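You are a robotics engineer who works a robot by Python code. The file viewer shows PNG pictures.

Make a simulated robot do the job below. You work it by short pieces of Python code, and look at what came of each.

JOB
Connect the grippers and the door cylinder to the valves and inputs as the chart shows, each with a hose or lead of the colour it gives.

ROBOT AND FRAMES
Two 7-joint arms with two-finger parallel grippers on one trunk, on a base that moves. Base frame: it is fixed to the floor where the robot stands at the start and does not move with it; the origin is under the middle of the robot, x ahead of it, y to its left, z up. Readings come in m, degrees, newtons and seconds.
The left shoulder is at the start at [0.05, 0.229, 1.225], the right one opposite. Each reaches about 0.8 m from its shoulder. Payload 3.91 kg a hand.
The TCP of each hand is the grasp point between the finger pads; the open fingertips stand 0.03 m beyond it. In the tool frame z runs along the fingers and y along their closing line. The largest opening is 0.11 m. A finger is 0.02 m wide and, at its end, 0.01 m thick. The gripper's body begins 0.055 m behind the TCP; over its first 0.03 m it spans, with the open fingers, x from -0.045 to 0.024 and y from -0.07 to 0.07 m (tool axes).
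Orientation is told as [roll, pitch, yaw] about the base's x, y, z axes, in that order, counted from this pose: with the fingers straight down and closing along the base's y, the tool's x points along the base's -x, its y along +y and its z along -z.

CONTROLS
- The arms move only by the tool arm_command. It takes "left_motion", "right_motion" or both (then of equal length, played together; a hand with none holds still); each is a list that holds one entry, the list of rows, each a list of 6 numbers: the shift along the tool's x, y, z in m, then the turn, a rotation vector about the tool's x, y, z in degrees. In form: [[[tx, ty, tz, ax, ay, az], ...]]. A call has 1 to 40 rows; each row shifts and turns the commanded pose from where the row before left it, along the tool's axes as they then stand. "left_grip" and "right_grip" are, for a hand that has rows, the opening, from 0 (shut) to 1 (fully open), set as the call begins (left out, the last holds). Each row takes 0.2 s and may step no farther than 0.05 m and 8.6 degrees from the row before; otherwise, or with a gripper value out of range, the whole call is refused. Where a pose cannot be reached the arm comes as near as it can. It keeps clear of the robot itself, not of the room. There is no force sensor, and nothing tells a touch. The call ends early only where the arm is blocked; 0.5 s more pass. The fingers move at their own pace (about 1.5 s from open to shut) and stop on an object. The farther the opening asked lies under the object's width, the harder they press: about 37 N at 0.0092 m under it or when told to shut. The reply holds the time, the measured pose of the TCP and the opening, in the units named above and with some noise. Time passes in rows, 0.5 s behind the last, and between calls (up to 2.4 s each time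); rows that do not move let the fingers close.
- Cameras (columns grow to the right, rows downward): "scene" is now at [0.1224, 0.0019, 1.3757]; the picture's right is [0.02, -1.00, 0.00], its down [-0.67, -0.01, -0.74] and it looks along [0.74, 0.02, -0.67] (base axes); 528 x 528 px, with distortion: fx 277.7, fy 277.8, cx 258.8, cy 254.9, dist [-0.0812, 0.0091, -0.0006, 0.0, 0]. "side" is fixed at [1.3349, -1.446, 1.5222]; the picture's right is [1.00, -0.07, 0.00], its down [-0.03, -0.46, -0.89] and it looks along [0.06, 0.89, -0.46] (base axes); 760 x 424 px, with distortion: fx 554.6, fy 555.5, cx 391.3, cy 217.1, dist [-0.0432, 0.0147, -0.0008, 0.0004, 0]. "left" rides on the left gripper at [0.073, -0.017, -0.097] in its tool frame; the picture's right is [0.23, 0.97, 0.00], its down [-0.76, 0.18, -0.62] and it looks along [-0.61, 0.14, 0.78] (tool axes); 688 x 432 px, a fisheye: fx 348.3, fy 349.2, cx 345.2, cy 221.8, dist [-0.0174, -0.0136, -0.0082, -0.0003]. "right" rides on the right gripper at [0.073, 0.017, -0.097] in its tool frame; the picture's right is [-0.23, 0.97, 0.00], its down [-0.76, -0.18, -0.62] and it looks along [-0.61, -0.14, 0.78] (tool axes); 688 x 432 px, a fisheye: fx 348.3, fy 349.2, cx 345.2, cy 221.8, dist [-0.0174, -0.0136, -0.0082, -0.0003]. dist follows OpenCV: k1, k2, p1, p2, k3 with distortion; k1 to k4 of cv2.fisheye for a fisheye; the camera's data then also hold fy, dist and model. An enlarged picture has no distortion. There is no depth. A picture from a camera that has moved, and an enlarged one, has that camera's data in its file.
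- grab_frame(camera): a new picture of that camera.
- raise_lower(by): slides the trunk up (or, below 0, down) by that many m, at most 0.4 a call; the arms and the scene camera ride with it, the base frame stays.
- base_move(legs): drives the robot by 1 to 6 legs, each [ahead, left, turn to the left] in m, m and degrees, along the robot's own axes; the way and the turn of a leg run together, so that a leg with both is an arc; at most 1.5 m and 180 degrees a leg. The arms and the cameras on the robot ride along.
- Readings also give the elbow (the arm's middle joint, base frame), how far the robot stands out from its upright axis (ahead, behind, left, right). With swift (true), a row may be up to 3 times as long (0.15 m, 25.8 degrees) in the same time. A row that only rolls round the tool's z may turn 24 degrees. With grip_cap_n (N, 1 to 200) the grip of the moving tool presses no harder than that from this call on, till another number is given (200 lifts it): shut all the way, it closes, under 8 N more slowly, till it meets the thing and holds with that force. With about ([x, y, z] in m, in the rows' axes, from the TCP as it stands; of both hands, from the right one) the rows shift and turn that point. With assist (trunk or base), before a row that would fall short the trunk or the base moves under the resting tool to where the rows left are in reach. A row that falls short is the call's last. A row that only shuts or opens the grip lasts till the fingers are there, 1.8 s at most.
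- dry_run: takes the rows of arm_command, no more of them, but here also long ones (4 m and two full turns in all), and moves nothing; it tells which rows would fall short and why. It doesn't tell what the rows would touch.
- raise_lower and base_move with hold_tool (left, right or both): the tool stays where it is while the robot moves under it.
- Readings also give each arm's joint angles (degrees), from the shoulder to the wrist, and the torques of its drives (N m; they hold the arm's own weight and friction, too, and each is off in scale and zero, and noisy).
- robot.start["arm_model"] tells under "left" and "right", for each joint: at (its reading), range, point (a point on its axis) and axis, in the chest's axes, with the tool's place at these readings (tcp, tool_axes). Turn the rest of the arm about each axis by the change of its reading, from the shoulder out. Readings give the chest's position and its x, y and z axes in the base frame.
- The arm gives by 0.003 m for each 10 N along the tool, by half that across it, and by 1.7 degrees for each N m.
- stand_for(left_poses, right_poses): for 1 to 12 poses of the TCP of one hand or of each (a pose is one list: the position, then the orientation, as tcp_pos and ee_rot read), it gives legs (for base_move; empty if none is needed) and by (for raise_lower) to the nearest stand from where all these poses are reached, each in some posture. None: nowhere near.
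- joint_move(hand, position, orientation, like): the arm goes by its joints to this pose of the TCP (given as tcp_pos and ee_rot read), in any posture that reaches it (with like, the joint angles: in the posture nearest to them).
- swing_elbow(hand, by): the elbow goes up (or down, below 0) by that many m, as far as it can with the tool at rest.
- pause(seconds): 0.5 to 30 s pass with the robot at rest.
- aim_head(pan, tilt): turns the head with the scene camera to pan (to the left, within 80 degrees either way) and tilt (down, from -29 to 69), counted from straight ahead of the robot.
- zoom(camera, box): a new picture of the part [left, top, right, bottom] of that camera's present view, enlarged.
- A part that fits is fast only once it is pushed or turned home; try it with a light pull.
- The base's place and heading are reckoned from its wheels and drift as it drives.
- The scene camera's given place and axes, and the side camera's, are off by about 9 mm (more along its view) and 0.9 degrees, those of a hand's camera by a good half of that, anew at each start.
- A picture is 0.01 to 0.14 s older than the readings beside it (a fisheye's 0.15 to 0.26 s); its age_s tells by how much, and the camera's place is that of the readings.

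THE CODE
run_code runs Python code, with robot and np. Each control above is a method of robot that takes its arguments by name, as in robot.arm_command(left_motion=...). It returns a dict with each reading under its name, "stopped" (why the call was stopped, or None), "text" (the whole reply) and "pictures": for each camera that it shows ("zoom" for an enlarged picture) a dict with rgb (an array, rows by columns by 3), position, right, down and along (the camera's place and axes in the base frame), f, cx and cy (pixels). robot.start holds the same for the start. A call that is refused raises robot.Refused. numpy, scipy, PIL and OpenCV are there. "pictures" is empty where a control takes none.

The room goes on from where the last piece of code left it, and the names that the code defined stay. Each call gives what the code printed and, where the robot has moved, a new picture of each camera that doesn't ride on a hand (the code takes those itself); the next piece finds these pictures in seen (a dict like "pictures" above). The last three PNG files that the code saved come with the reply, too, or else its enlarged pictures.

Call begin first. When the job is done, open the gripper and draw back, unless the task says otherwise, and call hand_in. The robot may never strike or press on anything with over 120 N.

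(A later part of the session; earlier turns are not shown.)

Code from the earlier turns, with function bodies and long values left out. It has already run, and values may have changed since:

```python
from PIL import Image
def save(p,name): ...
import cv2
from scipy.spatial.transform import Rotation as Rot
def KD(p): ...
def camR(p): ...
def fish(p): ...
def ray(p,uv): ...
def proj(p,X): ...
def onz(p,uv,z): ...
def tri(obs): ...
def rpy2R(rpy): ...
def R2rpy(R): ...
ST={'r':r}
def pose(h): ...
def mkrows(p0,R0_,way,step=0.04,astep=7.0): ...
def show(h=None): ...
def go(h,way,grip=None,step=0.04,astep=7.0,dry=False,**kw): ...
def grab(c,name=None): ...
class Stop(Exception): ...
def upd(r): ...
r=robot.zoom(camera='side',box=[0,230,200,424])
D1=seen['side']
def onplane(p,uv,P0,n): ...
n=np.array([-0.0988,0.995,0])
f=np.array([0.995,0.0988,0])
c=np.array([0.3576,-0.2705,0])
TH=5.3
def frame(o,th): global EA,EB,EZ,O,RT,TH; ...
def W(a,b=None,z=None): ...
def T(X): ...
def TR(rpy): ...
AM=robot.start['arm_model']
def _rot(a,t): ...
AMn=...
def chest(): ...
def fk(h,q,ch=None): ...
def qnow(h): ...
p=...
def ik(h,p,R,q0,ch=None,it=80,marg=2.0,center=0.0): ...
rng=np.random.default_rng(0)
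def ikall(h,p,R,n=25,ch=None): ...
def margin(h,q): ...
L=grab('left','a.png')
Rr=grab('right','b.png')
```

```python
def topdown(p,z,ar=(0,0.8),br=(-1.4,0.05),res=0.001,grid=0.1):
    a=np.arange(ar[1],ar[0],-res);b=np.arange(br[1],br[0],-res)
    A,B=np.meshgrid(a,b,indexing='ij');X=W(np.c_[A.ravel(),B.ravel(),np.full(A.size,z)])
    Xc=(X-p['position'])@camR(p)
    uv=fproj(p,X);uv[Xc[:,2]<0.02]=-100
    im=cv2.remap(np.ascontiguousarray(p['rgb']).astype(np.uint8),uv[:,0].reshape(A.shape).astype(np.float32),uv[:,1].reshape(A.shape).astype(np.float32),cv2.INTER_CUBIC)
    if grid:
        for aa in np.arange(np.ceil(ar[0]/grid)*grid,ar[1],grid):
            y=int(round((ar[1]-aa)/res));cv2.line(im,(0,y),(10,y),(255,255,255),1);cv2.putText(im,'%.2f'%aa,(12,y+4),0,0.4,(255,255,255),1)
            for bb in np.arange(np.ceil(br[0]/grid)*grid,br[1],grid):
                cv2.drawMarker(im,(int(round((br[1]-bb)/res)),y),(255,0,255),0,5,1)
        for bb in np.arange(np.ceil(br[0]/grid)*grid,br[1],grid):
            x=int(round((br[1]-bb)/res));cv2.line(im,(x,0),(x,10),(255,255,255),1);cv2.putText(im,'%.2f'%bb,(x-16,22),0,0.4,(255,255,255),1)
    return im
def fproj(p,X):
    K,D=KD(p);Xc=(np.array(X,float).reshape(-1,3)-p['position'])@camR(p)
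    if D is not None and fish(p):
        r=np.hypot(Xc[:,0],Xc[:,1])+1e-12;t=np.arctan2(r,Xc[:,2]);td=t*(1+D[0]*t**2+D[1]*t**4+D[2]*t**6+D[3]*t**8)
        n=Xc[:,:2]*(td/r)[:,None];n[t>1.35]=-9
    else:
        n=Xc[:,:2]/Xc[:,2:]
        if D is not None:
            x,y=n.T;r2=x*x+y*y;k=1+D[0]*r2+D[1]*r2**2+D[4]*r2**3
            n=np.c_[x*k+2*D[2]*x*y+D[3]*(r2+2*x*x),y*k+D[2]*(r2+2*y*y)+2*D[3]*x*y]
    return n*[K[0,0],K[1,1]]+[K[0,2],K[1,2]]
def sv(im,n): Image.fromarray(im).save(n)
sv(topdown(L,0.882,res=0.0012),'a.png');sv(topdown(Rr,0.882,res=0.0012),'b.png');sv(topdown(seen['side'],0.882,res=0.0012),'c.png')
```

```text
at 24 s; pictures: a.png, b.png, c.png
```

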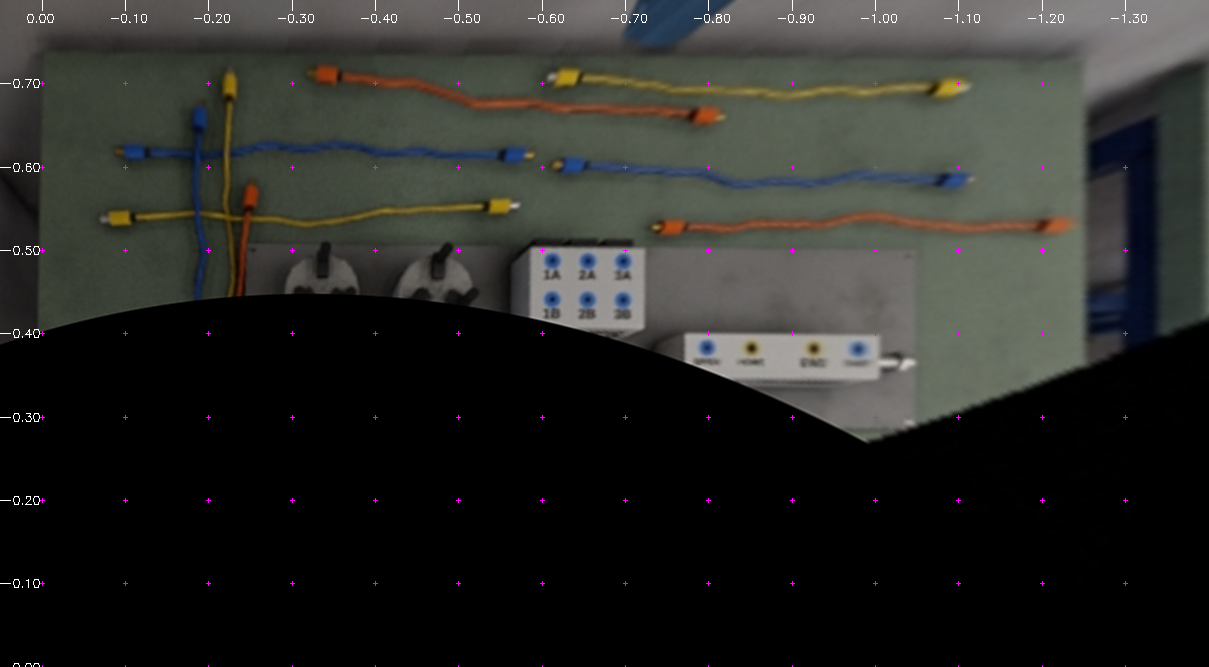

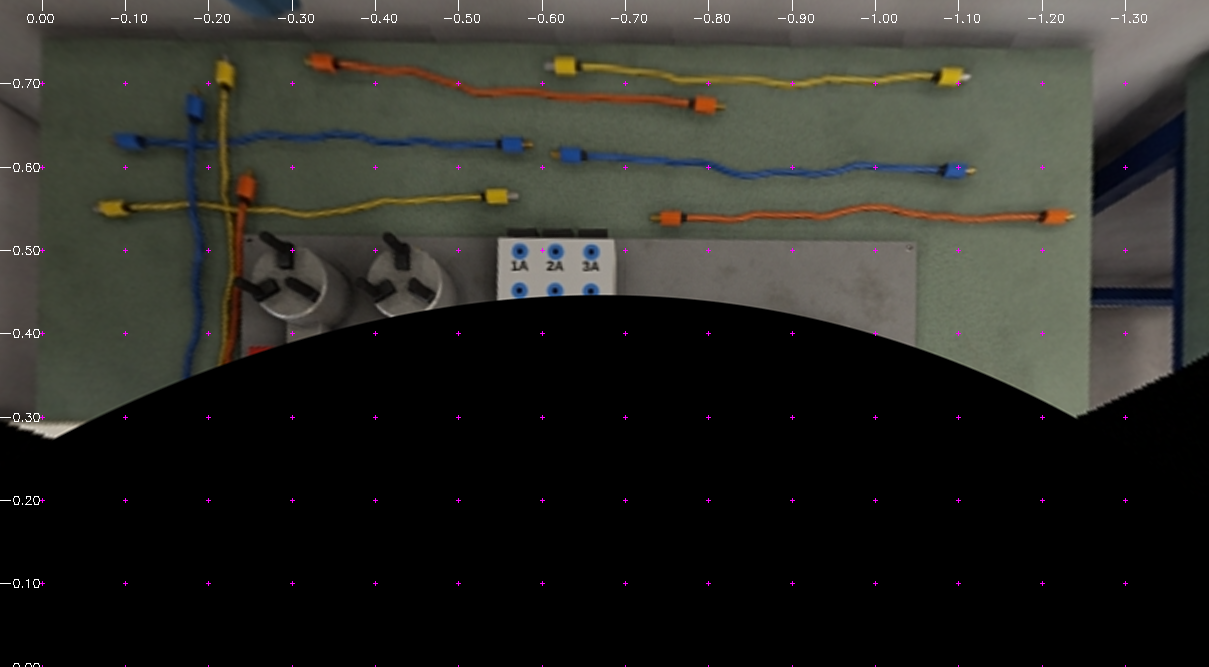

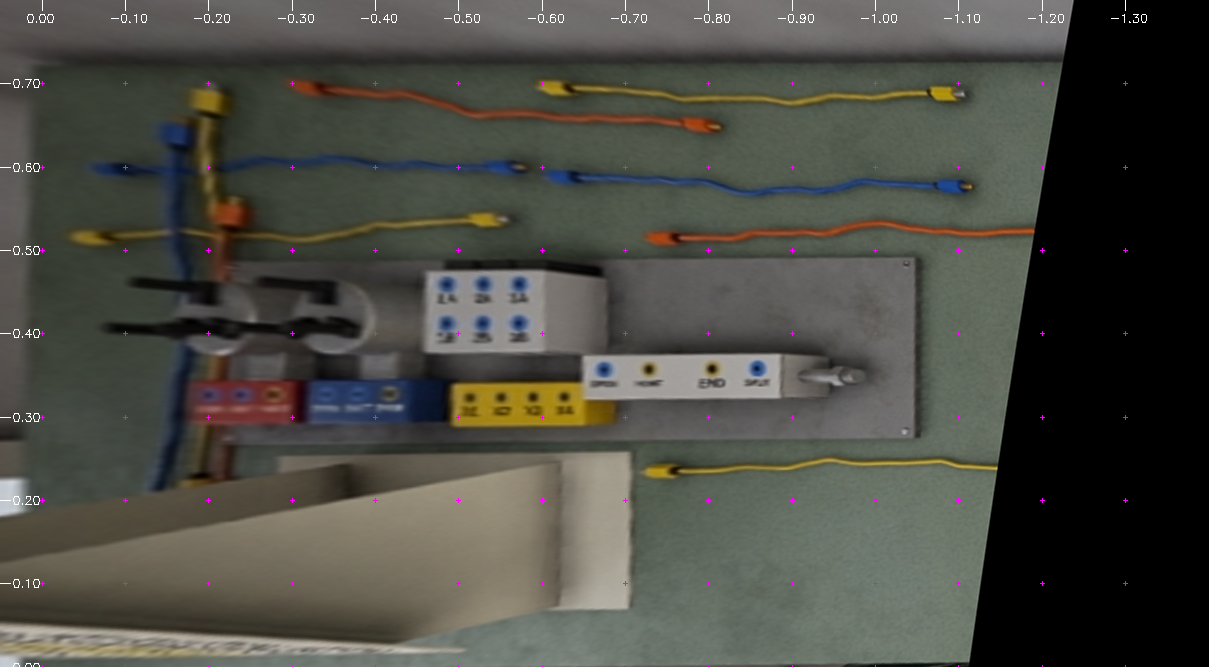

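```python
S2=seen['scene'];D2=seen['side']
r=robot.zoom(camera='side',box=[170,45,330,280]); Z=r['pictures']['zoom'];save(Z,'a.png')
for n,o in dict(TL=[(S2,(135,125)),(D2,(254,57))],BR=[(S2,(385,301)),(D2,(183,228))],FR=[(S2,(368,324)),(D2,(192,271))]).items():
    X,e=tri(o);print(n,T(X),e)
print('TR',T(onz(S2,(411,124),1.237)),'BL',T(onz(S2,(158,301),0.98)),'FL',T(onz(S2,(172,324),0.879)))
print('edge',T(onz(S2,(25,351),0.877)),T(onz(S2,(264,359),0.877)),T(onz(S2,(520,354),0.877)))
def mkR(z,y):
    z=np.array(z,float);z/=np.linalg.norm(z);y=np.array(y,float);y-=z*(y@z);y/=np.linalg.norm(y)
    return np.c_[np.cross(y,z),y,z]
nb=np.array([-0.871,0,0.491]);ub=np.array([0.491,0,0.871])
for al in (-45,-20,0,20,45):
  for s in (1,-1):
    z=np.array([0,1,0])*np.cos(np.radians(al))+ub*np.sin(np.radians(al))
    R=RT@mkR(z,s*nb);qs=ikall('right',W(0.16,-0.68,1.13),R,12)
    if qs:
        q=max(qs,key=lambda q:margin('right',q));print(al,s,len(qs),q.round(),margin('right',q).round(),'cam side',T(O+R[:,0]).round(2))
```

```text
TL [ 0.216  -0.301   1.2396] [0.0025948150667942675, 0.002594815066794097]
BR [ 0.0709 -0.7091  0.9871] [0.0008213841232925048, 0.0008213841232922658]
FR [ 0.074  -0.711   0.8856] [0.0008534559851278786, 0.0008534559851277675]
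TR [ 0.2232 -0.7095  1.237 ] BL [ 0.0744 -0.2993  0.98  ] FL [ 0.0784 -0.2994  0.879 ]
edge [0.0095 0.002  0.877 ] [ 0.0065 -0.4927  0.877 ] [ 0.0012 -1.0266  0.877 ]
-45 1 6 [  59.   45.  -46.   83.  119. -100.  -39.] 15.0 cam side [-0.35 -0.71 -0.62]
-45 -1 6 [ 64.  48. -56.  83. -56.  96. -41.] 19.0 cam side [0.35 0.71 0.62]
-20 1 8 [ 83.  60. -97.  87. -17.  70. 113.] 45.0 cam side [-0.46 -0.34 -0.82]
-20 -1 7 [ 62.  59. -66.  87. -32.  75. -56.] 40.0 cam side [0.46 0.34 0.82]
0 1 4 [ 24.  40. -14.  90. -49.  80. 135.] 35.0 cam side [-0.49 -0.   -0.87]
0 -1 9 [ 32.  52. -32.  90. -33.  71. -56.] 44.0 cam side [0.49 0.   0.87]
20 1 8 [ 31.  59. -48.  93.  -1.  60.  98.] 51.0 cam side [-0.46  0.34 -0.82]
20 -1 7 [ 25.  55. -37.  93.  -9.  61. -75.] 51.0 cam side [ 0.46 -0.34  0.82]
45 1 6 [ 19.  51. -43.  95.  21.  59.  78.] 49.0 cam side [-0.35  0.71 -0.62]
45 -1 9 [  7.  37. -18.  95.  -6.  57. -82.] 49.0 cam side [ 0.35 -0.71  0.62]
at 24 s; pictures: a.png
```

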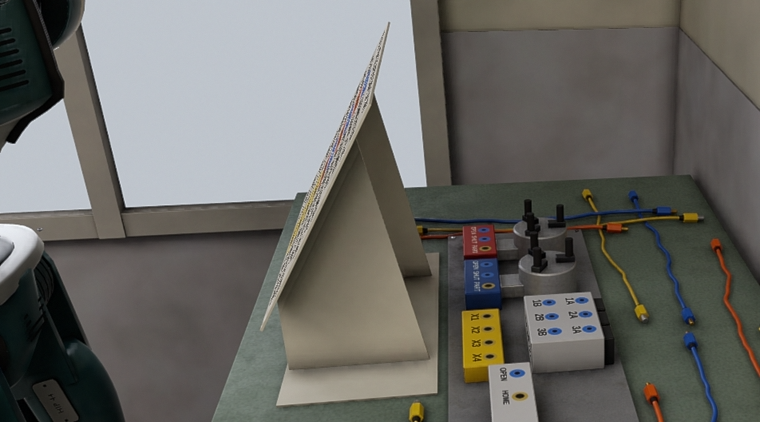

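```python
def jm(h,p,R,like=None):
    a=dict(hand=h,position=[float(x) for x in p],orientation=[float(x) for x in R2rpy(R)])
    if like is not None:a['like']=[float(x) for x in like]
    return upd(robot.joint_move(**a))
nb=np.array([-0.866,0,0.5]);ub=np.array([0.5,0,0.866])
go('left',[(W(0.15,-0.22,1.40),TR([0,-25,0]))])
go('right',[(W(0.15,-0.92,1.38),TR([0,-25,0]))])
Rc=RT@mkR([0,1,0],-nb)
q,e=ik('right',W(0.12,-0.88,1.25),Rc,[32,52,-32,90,-33,71,-56]);print(q,e)
jm('right',W(0.12,-0.88,1.25),Rc,q);show('right')
go('right',[(W(0.145,-0.78,1.112),Rc)]);show('right')
Rr=grab('right','a.png')
```

```text
[ 35.301   70.8808 -20.0024  73.5485 -18.1867  99.1257 -48.7632] 1.0093314169339745e-05
right [ 1.0402 -0.6036  1.2504] [ -89.8   60.2 -174.9] w 0.1102 q [-39.1, 114.5, 7.8, 73.8, 24.9, 101.2, -85.3] elb [0.7866, -0.7403, 1.3664]
base [0.5888, -0.2465, 5.4] chest z 1.2769 t 34.6
right [ 1.0548 -0.4995  1.1119] [ -90.4   59.8 -174.4] w 0.1102 q [-67.2, 130.6, 10.8, 78.6, 39.5, 92.2, -111.4] elb [0.8791, -0.6842, 1.3403]
base [0.5888, -0.2465, 5.4] chest z 1.2772 t 36.1
at 36 s; pictures: scene, side, a.png
```

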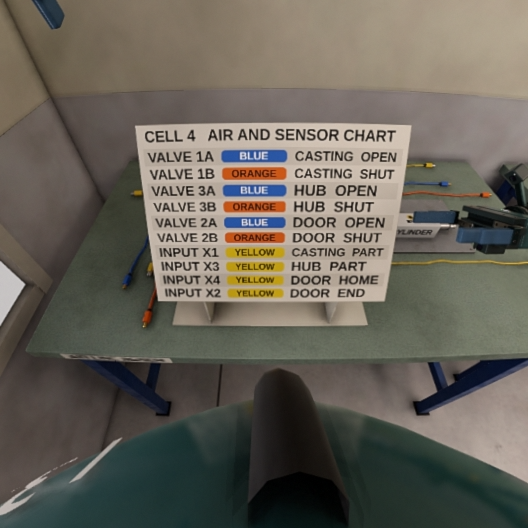

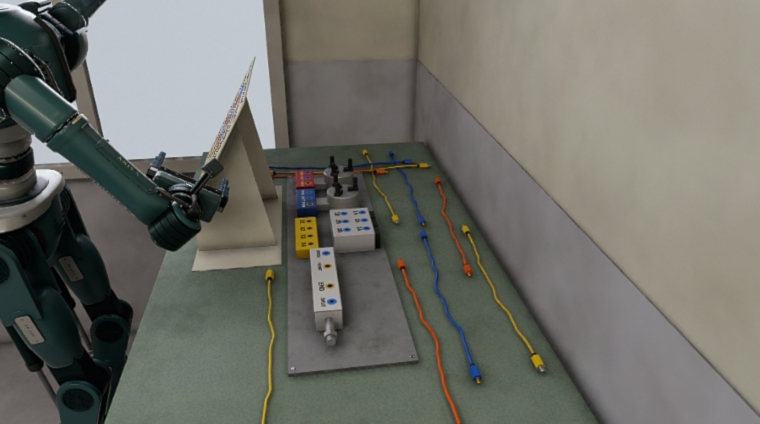

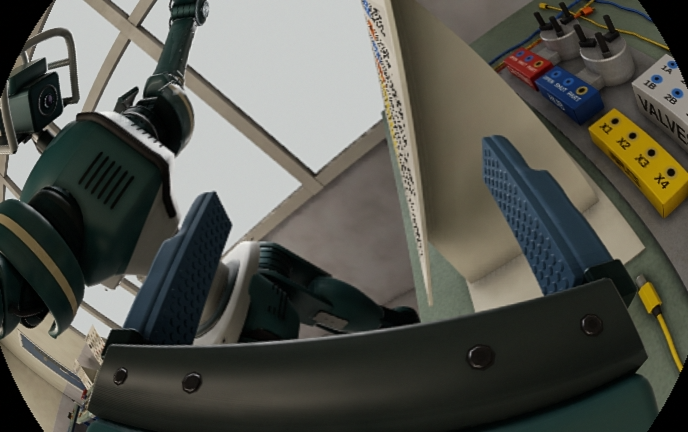

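```python
upd(robot.swing_elbow(hand='right',by=-0.2));show('right')
Rr=grab('right','a.png')
p,R=pose('right')
for uv in [(390,5),(408,140),(420,220),(431,304)]:
    X=onplane(Rr,uv,W(0,-0.71,0),EB);print(T(X),R.T@(X-p))
```

```text
right [ 1.0548 -0.4999  1.1123] [ -90.2   59.8 -174.3] w 0.1102 q [-67.1, 130.6, 10.8, 78.7, 39.4, 92.1, -111.3] elb [0.8791, -0.6842, 1.3403]
base [0.5888, -0.2465, 5.4] chest z 1.2772 t 36.5
[ 0.2069 -0.71    1.1488] [0.0637 0.0371 0.0679]
[ 0.168  -0.71    1.0891] [-0.0075  0.0335  0.0682]
[ 0.1406 -0.71    1.0411] [-0.0627  0.0339  0.0684]
[ 0.0983 -0.71    0.9648] [-0.15    0.0358  0.0687]
at 37 s; pictures: scene, side, a.png
```

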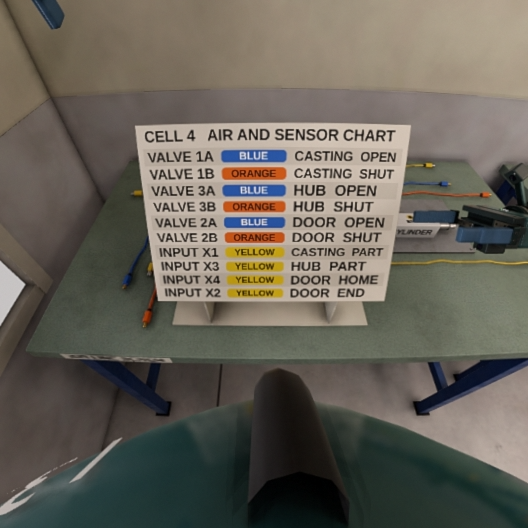

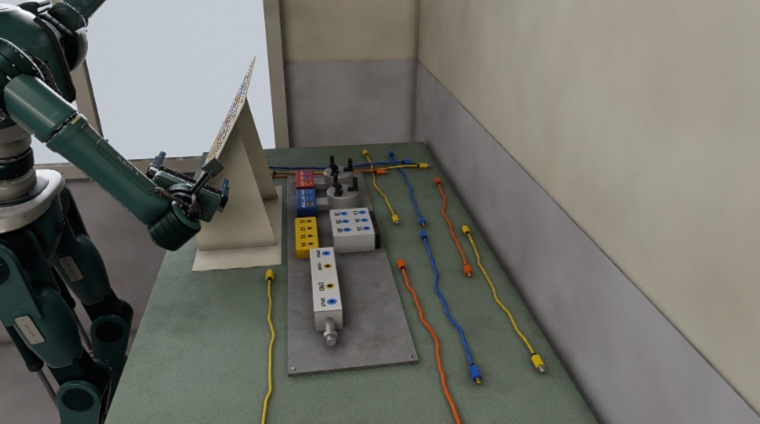

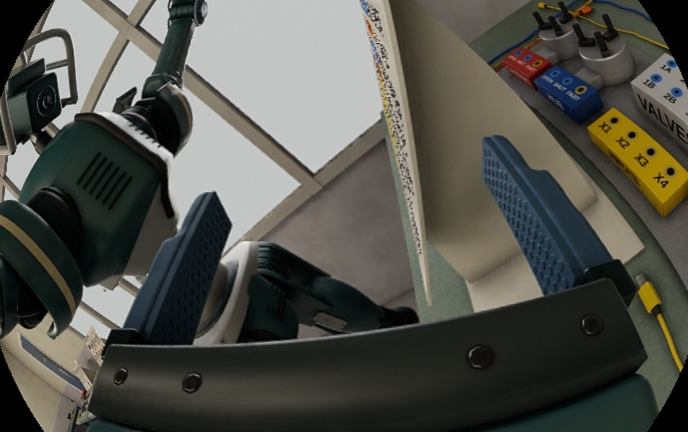

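```python
go('right',[(W(0.17,-0.86,1.18),Rc)]);show('right')
r=upd(robot.swing_elbow(hand='right',by=-0.15));print(r['text'][:300]);show('right')
```

```text
right [ 1.0879 -0.5814  1.1798] [ -89.6   60.2 -174.5] w 0.1102 q [-63.7, 128.6, 9.2, 61.2, 40.0, 106.7, -98.4] elb [0.8658, -0.688, 1.3439]
base [0.5888, -0.2465, 5.4] chest z 1.2748 t 37.7
clock: 38.7
left_tcp_pos: [1.0099, 0.0599, 1.3983]
left_ee_rot: [-0.5, -24.9, 5.3]
left_gripper_width: 0.1103
left_joint angles: [135.6, 52.6, -93.9, 97.3, -75.6, 100.5, -134.3]
left_joint torques: [10.52, -2.35, 4.53, -2.39, -0.46, -0.38, 0.02]
left_elbow: [0.7396, 0.2341, 1.4205]
right_tcp_pos: [1
right [ 1.0877 -0.5813  1.1793] [ -89.7   60.2 -174.5] w 0.1102 q [-67.0, 122.7, 22.4, 61.1, 30.8, 103.0, -93.3] elb [0.8521, -0.7055, 1.33]
base [0.5888, -0.2465, 5.4] chest z 1.2771 t 38.7
at 39 s; pictures: scene, side
```

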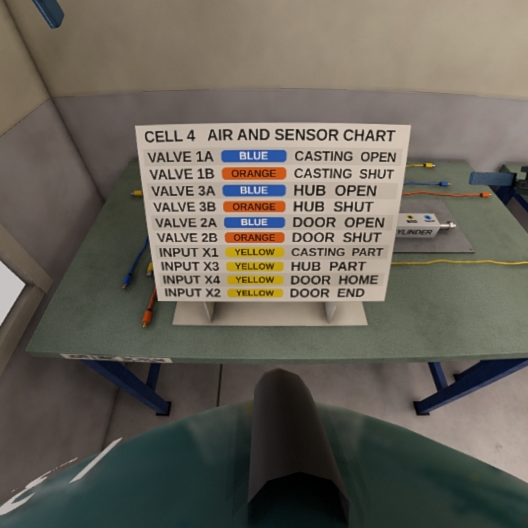

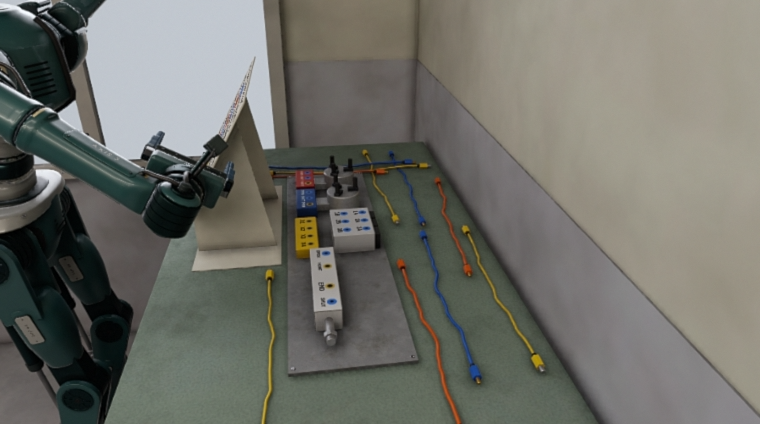

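```python
go('right',[(W(0.05,-0.90,1.20),Rc)]);show('right')
tp=W(0.08,-0.90,1.15)
qs=ikall('right',tp,Rc,30)
for q in sorted(qs,key=lambda q:-margin('right',q))[:8]: print(q.round(),T(fk('right',q)[2][3]))
q=max([q for q in qs if q[1]<90 and q[5]>0],key=lambda q:margin('right',q))
r=jm('right',tp,Rc,q);print(r['text'][-400:]);show('right')
```

```text
right [ 0.9751 -0.6291  1.1997] [ -89.9   59.8 -175. ] w 0.1102 q [-20.3, 83.2, 13.9, 82.0, -6.6, 99.2, -67.2] elb [0.6946, -0.7741, 1.2405]
base [0.5888, -0.2465, 5.4] chest z 1.2767 t 40.0
[ 33.  81. -48.  73.  -6. 100. -76.] [-0.2    -1.0162  1.231 ]
[ 14.  74. -18.  73. -15. 102. -68.] [-0.2062 -1.0091  1.1938]
[ 12.  72. -12.  73. -19. 103. -65.] [-0.2067 -1.0053  1.1809]
[-53. 109.  10.  73.  20. 103. -98.] [-0.1499 -1.0039  1.3236]
[  10.   63.    3.   73.  151. -106.  124.] [-0.2027 -0.988   1.1401]
[ -52.  118.   -3.   73. -151. -107.   73.] [-0.121  -0.9873  1.3486]
[ -54.  109.   10.   73. -161. -103.   82.] [-0.1506 -1.0044  1.3225]
[ -54.  109.   11.   73. -161. -103.   82.] [-0.1517 -1.0049  1.3215]
-6.7, 100.7, -75.1]
right_joint torques: [5.96, 15.91, 7.44, 1.06, 1.29, 0.21, 0.02]
right_elbow: [0.7326, -0.7686, 1.2293]
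trunk travel left (down, up): [-0.496, 0.007]
robot x, y, heading: [0.5888, -0.2465, 5.4]
stands out: [0.469, 0.295, 0.527, 0.645]
chest position: [0.589, -0.2469, 1.2771]
chest axes: [[0.9956, 0.0938, 0.0], [-0.0938, 0.9956, 0.0], [0.0, 0.0, 1.0]]
head pan, tilt: [0.0, 49.9]
right [ 1.0028 -0.6268  1.1506] [ -90.6   59.9 -175.2] w 0.1102 q [30.1, 80.4, -43.6, 72.6, -6.7, 100.7, -75.1] elb [0.7326, -0.7686, 1.2293]
base [0.5888, -0.2465, 5.4] chest z 1.2771 t 42.4
at 42 s; pictures: scene, side
```

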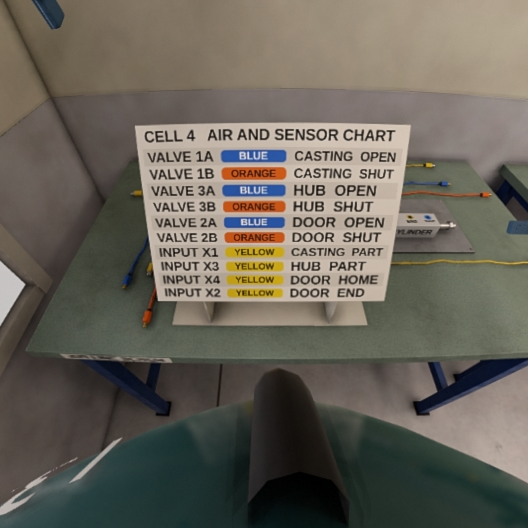

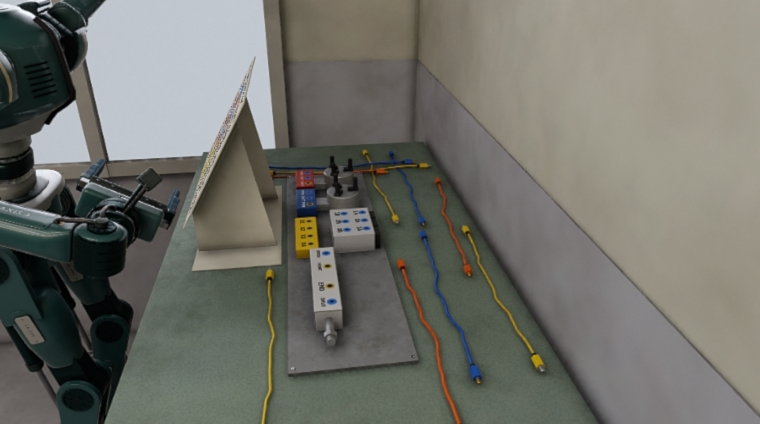

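```python
gp=np.array([0.145,-0.69,1.112])-nb*0.028
go('right',[(W(gp+[0,-0.1,0]),Rc)]);
go('right',[(W(gp),Rc)],step=0.02);show('right')
Rr=grab('right','a.png')
p,R=pose('right')
for uv in [(390,5),(408,140),(420,220),(431,304)]:
    pass
print(proj(Rr,[p+R@[0,0,0],p+R@[0,0.055,0.03],p+R@[0,-0.055,0.03]]))
```

```text
right [ 1.0726 -0.4095  1.0971] [ -89.5   60.  -174.3] w 0.1102 q [39.8, 56.0, -49.4, 83.2, -22.9, 71.0, -67.0] elb [0.8113, -0.7049, 1.1426]
base [0.5888, -0.2465, 5.4] chest z 1.277 t 45.4
[[338.3266 219.8161]
 [467.2132 152.2332]
 [223.7833 200.7598]]
at 45 s; pictures: scene, side, a.png
```

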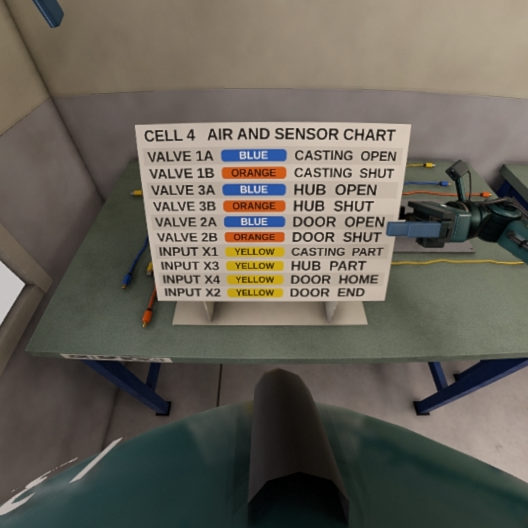

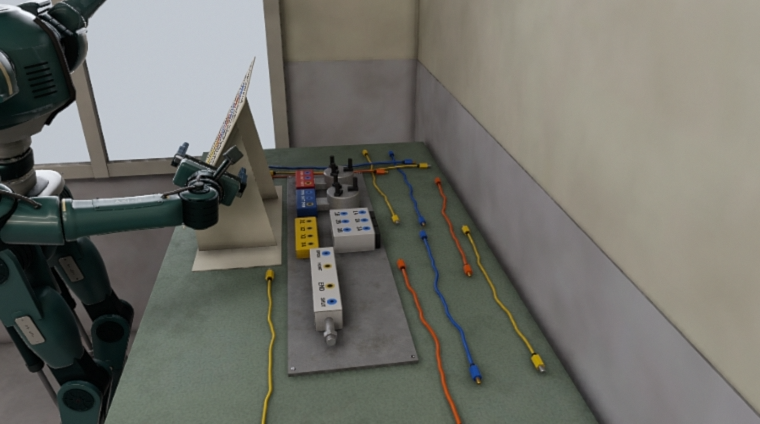

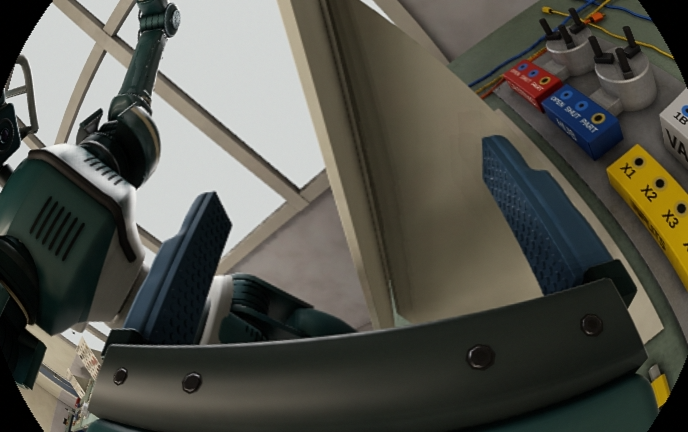

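```python
def grip(h,g,n=1,**kw):
    return upd(robot.arm_command(**{h+'_motion':[[[0.]*6]*n],h+'_grip':float(g)},**kw))
def zoom(c,box,name=None):
    p=robot.zoom(camera=c,box=[int(x) for x in box])['pictures']['zoom']
    if name: save(p,name)
    return p
grip('right',0.16);show('right')
Rr=grab('right','a.png');zoom('right',[250,120,450,340],'b.png')
```

```text
right [ 1.0725 -0.4097  1.097 ] [ -89.5   60.  -174.3] w 0.0179 q [39.8, 56.0, -49.4, 83.2, -22.9, 71.0, -67.1] elb [0.8113, -0.7049, 1.1426]
base [0.5888, -0.2465, 5.4] chest z 1.277 t 47.0
at 47 s; pictures: scene, side, a.png, b.png
```

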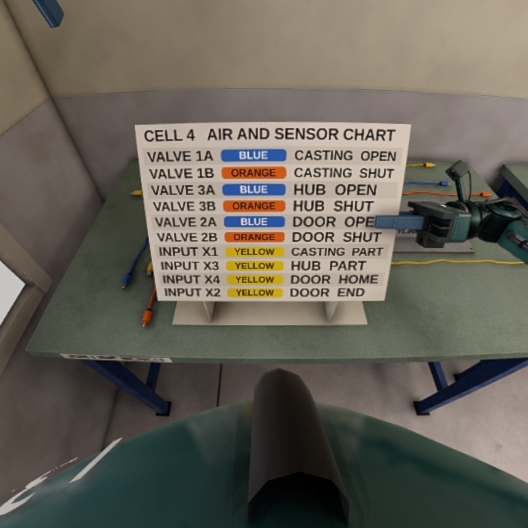

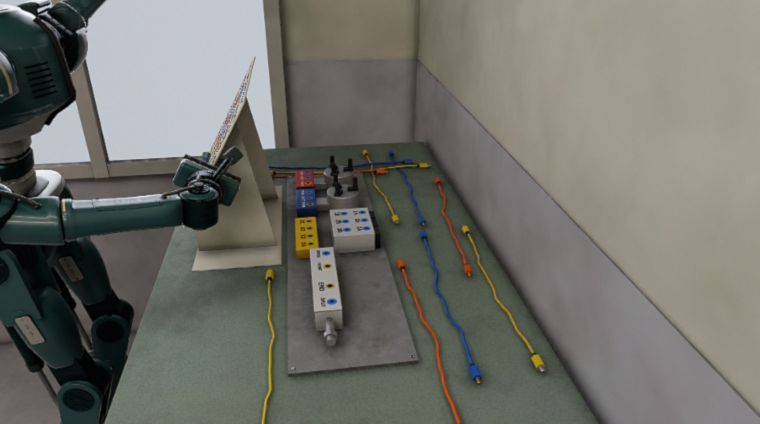

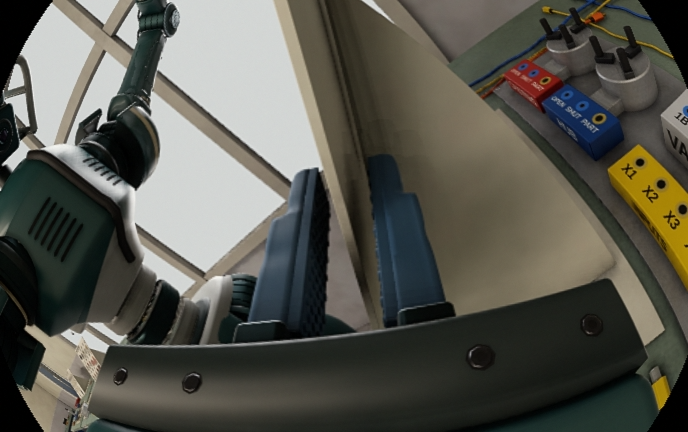

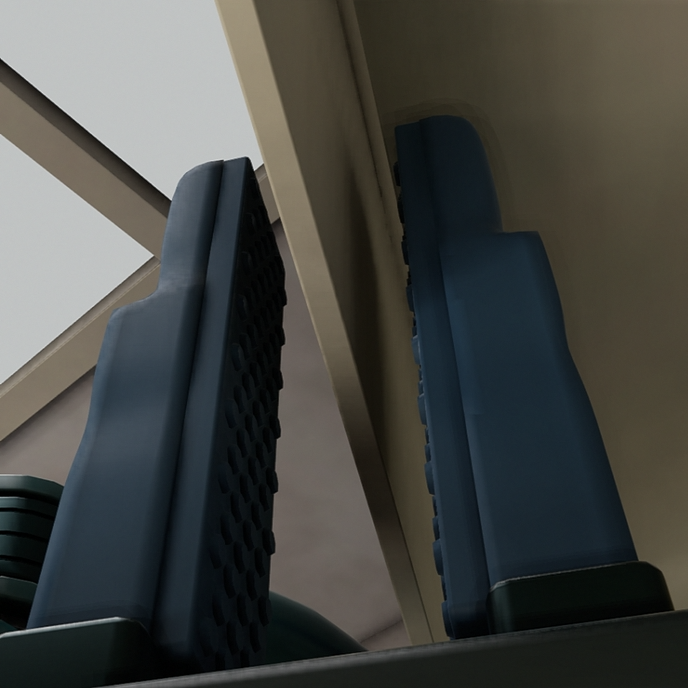

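```python
Z0=zoom('side',[170,45,330,280])
r=grip('right',0,grip_cap_n=8);show('right');print(r['right_joint torques'])
Z1=zoom('side',[170,45,330,280],'a.png')
zoom('right',[250,120,450,340],'b.png')
```

```text
right [ 1.0725 -0.4097  1.097 ] [ -89.5   60.  -174.3] w 0.003 q [39.8, 56.0, -49.4, 83.2, -22.9, 70.9, -67.0] elb [0.8106, -0.7084, 1.1411]
base [0.5888, -0.2465, 5.4] chest z 1.277 t 48.6
[10.11, 9.34, 7.4, 3.03, 1.31, 0.13, 0.02]
at 49 s; pictures: scene, side, a.png, b.png
```

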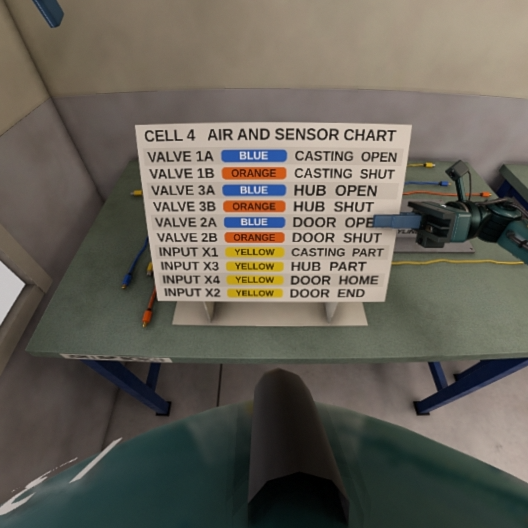

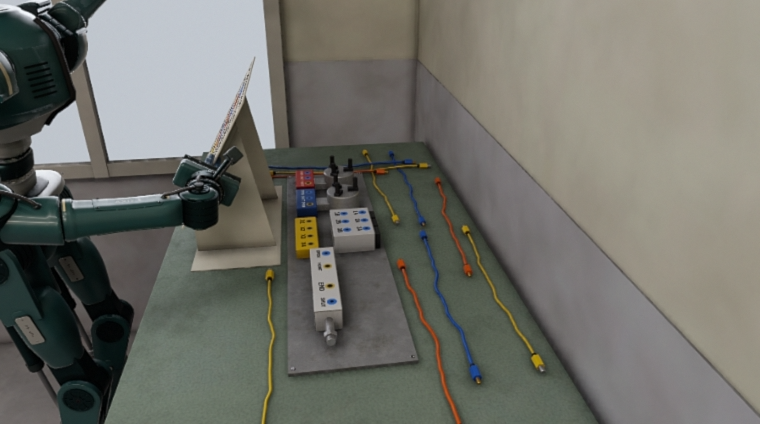

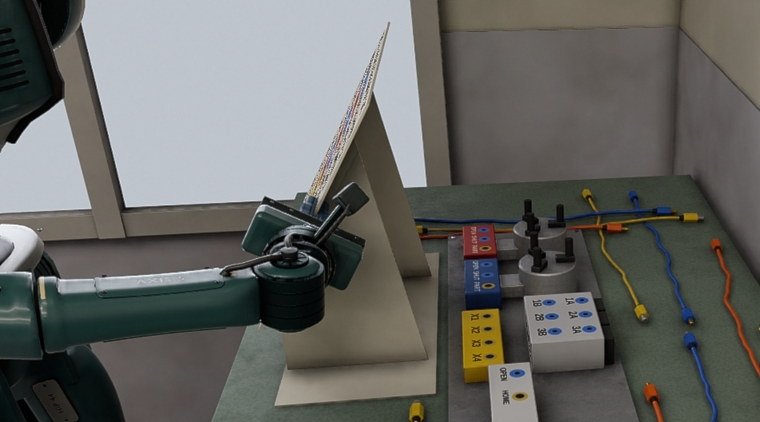

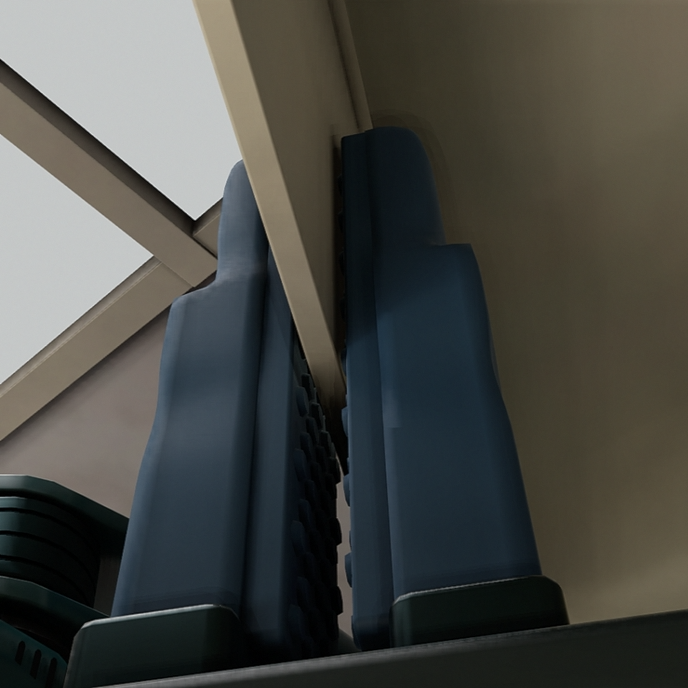

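```python
p,R=pose('right')
t0=np.array(ST['r']['right_joint torques'])
r=go('right',[(p+[0,0,0.008],R)],step=0.004);show('right');print(np.array(r['right_joint torques'])-t0)
Z2=zoom('side',[170,45,330,280],'a.png')
sv(cv2.absdiff(Z2['rgb'].astype(np.uint8),Z0['rgb'].astype(np.uint8)),'b.png')
r=go('right',[(p,R)],step=0.004)
```

```text
right [ 1.0726 -0.4086  1.1039] [ -88.7   60.  -173.8] w 0.0031 q [40.2, 56.8, -49.2, 84.6, -23.0, 70.1, -65.9] elb [0.8114, -0.7109, 1.1438]
base [0.5888, -0.2465, 5.4] chest z 1.277 t 49.5
[ 0.78 -1.1   1.57 -0.15  0.77  0.34 -0.07]
at 50 s; pictures: scene, side, a.png, b.png
```

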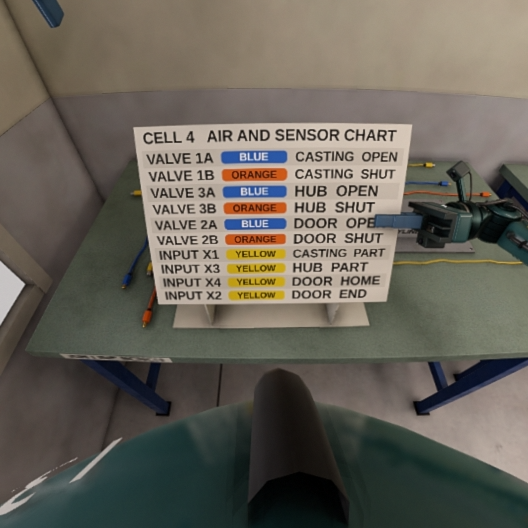

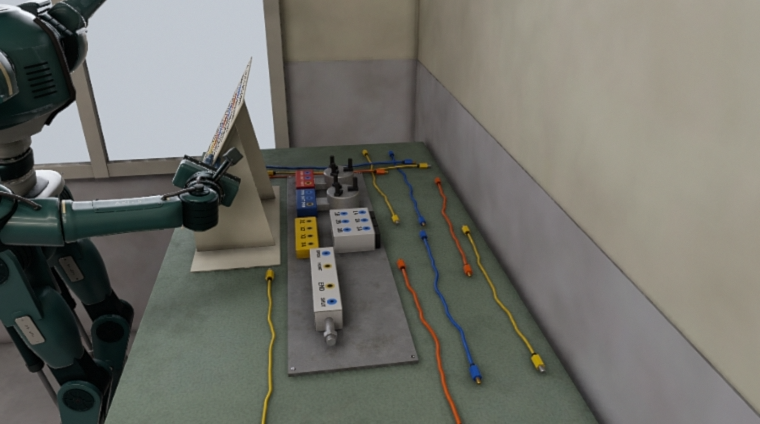

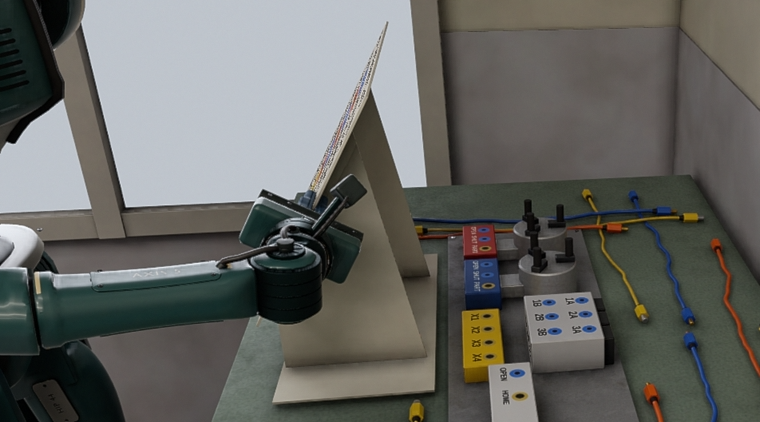

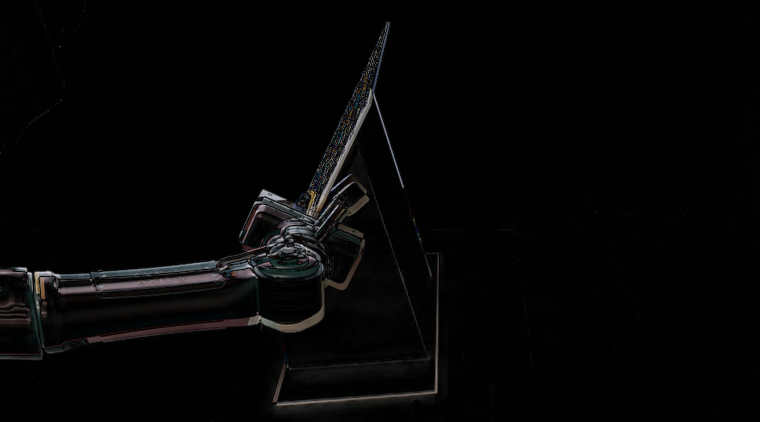

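```python
upd(robot.aim_head(pan=-70,tilt=25))
a=grab('scene','a.png')
sv(topdown(a,0.877,ar=(-0.2,0.85),br=(-2.9,-1.0),res=0.002,grid=0.2),'b.png')
upd(robot.aim_head(pan=0,tilt=50))
```

```text
at 54 s; pictures: scene, side, a.png, b.png
```

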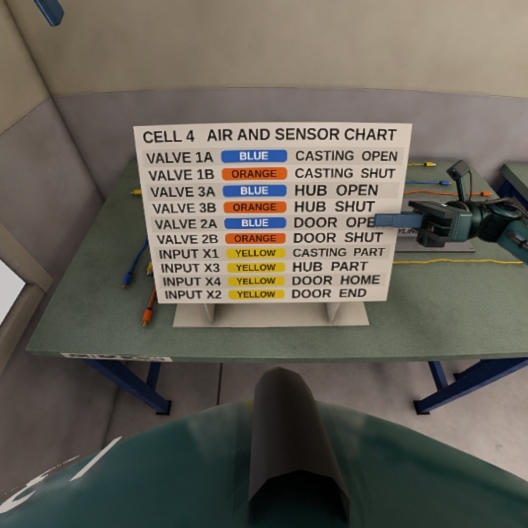

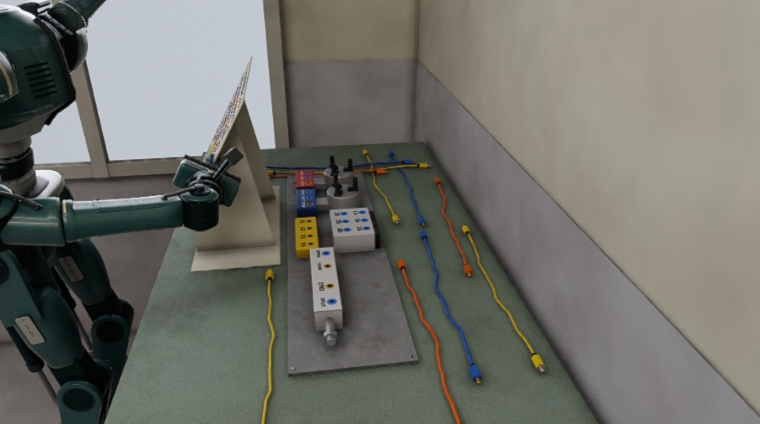

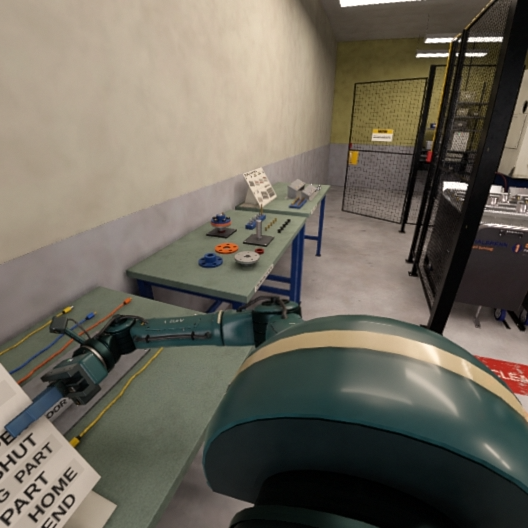

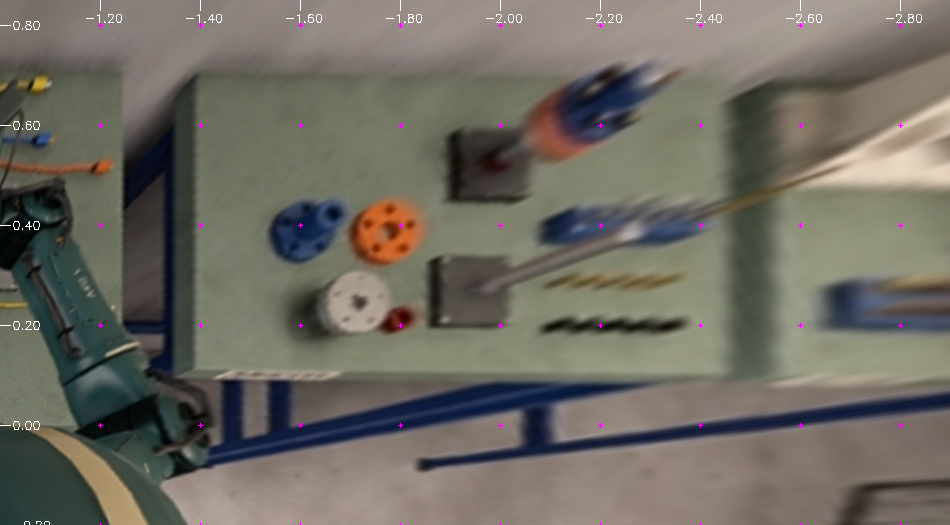

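```python
import time;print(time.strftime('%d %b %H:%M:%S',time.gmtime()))
grip('right',0.4,grip_cap_n=200)
p,R=pose('right')
go('right',[(p-0.12*EB,R),(W(0.0,-0.81,1.2),R)])
go('left',[(W(0.05,-0.25,1.36),TR([0,-30,0]))])
show()
upd(robot.base_move(legs=[[-0.25,0,0],[0,-1.7,0]]))
upd(robot.aim_head(pan=0,tilt=35));a=grab('scene','a.png')
upd(robot.aim_head(pan=-55,tilt=32));b=grab('scene','b.png')
sv(topdown(b,0.877,ar=(-0.2,0.85),br=(-3.9,-2.0),res=0.002,grid=0.2),'c.png')
show()
```

```text
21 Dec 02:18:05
left [0.9125 0.0151 1.359 ] [  0.5 -30.2   5.2] w 0.1103 q [140.9, 61.0, -90.1, 125.0, -71.4, 99.1, -114.8] elb [0.7004, 0.2572, 1.4086]
right [ 0.9114 -0.5433  1.2011] [ -90.6   59.9 -175.1] w 0.0435 q [25.2, 106.0, -52.7, 109.7, 9.9, 83.5, -89.8] elb [0.6707, -0.7702, 1.3463]
base [0.5887, -0.2465, 5.4] chest z 1.2761 t 58.9
Traceback (most recent call last):
  File "code21", line 8, in <module>
    upd(robot.base_move(legs=[[-0.25,0,0],[0,-1.7,0]]))
        ~~~~~~~~~~~~~~~^^^^^^^^^^^^^^^^^^^^^^^^^^^^^^^
Refused: -1.7 is not a number from -1.5 to 1.5
at 59 s; pictures: scene, side
```

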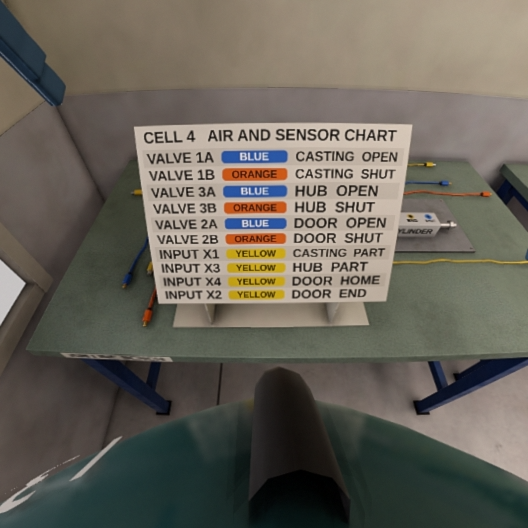

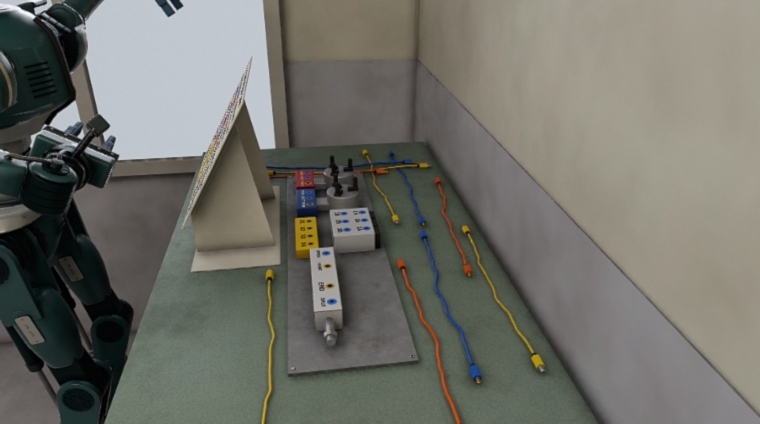

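```python
for uv in [(432,340),(411,275),(407,260),(400,231),(480,325),(318,254)]: print(uv,T(onz(a,uv,0)))
upd(robot.aim_head(pan=-80,tilt=20));b=grab('scene','b.png');upd(robot.aim_head(pan=0,tilt=50))
```

```text
(432, 340) [-0.938  -2.5168  0.    ]
(411, 275) [-0.9076 -3.5937  0.    ]
(407, 260) [-0.9091 -3.9926  0.    ]
(400, 231) [-0.9277 -5.0946  0.    ]
(480, 325) [-1.3736 -2.8427  0.    ]
(318, 254) [ 0.1526 -3.7906  0.    ]
at 63 s; pictures: scene, side, b.png
```

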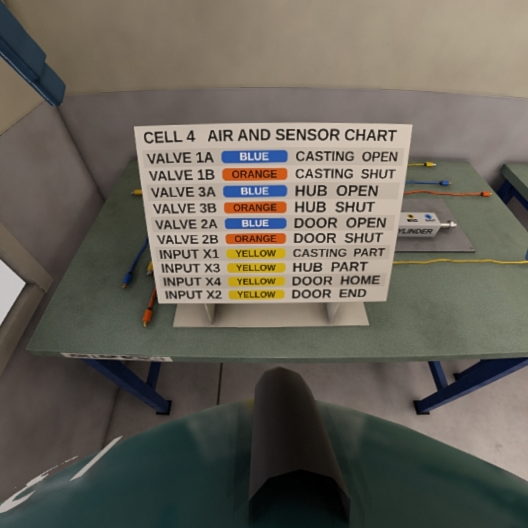

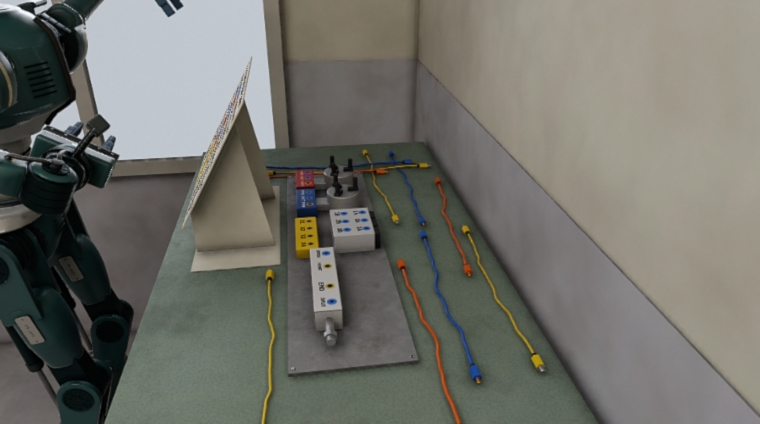

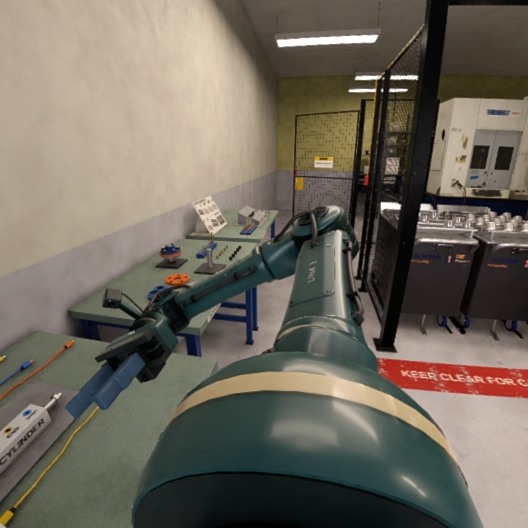

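```python
upd(robot.base_move(legs=[[-0.15,0,0],[0,-1.4,0]]))
upd(robot.aim_head(pan=0,tilt=35));a=grab('scene','a.png')
upd(robot.aim_head(pan=-50,tilt=28));b=grab('scene','b.png')
im1=topdown(a,0.877,ar=(-0.2,0.85),br=(-2.6,-1.0),res=0.0025,grid=0.2);im2=topdown(b,0.877,ar=(-0.2,0.85),br=(-3.9,-2.2),res=0.0025,grid=0.2)
sv(np.hstack([im1,im2]),'c.png')
show()
```

```text
left [ 0.8841 -1.4388  1.3578] [  0.3 -30.    3.9] w 0.1103 q [140.9, 61.1, -90.1, 125.0, -71.4, 99.1, -114.8] elb [0.6763, -1.1958, 1.4043]
right [ 0.8717 -1.999   1.2011] [ -90.7   60.  -176.3] w 0.0435 q [25.2, 106.0, -52.7, 109.7, 9.9, 83.5, -89.8] elb [0.6278, -2.2193, 1.3449]
base [0.5578, -1.6937, 4.4] chest z 1.2758 t 78.9
at 79 s; pictures: scene, side, a.png, b.png, c.png
```

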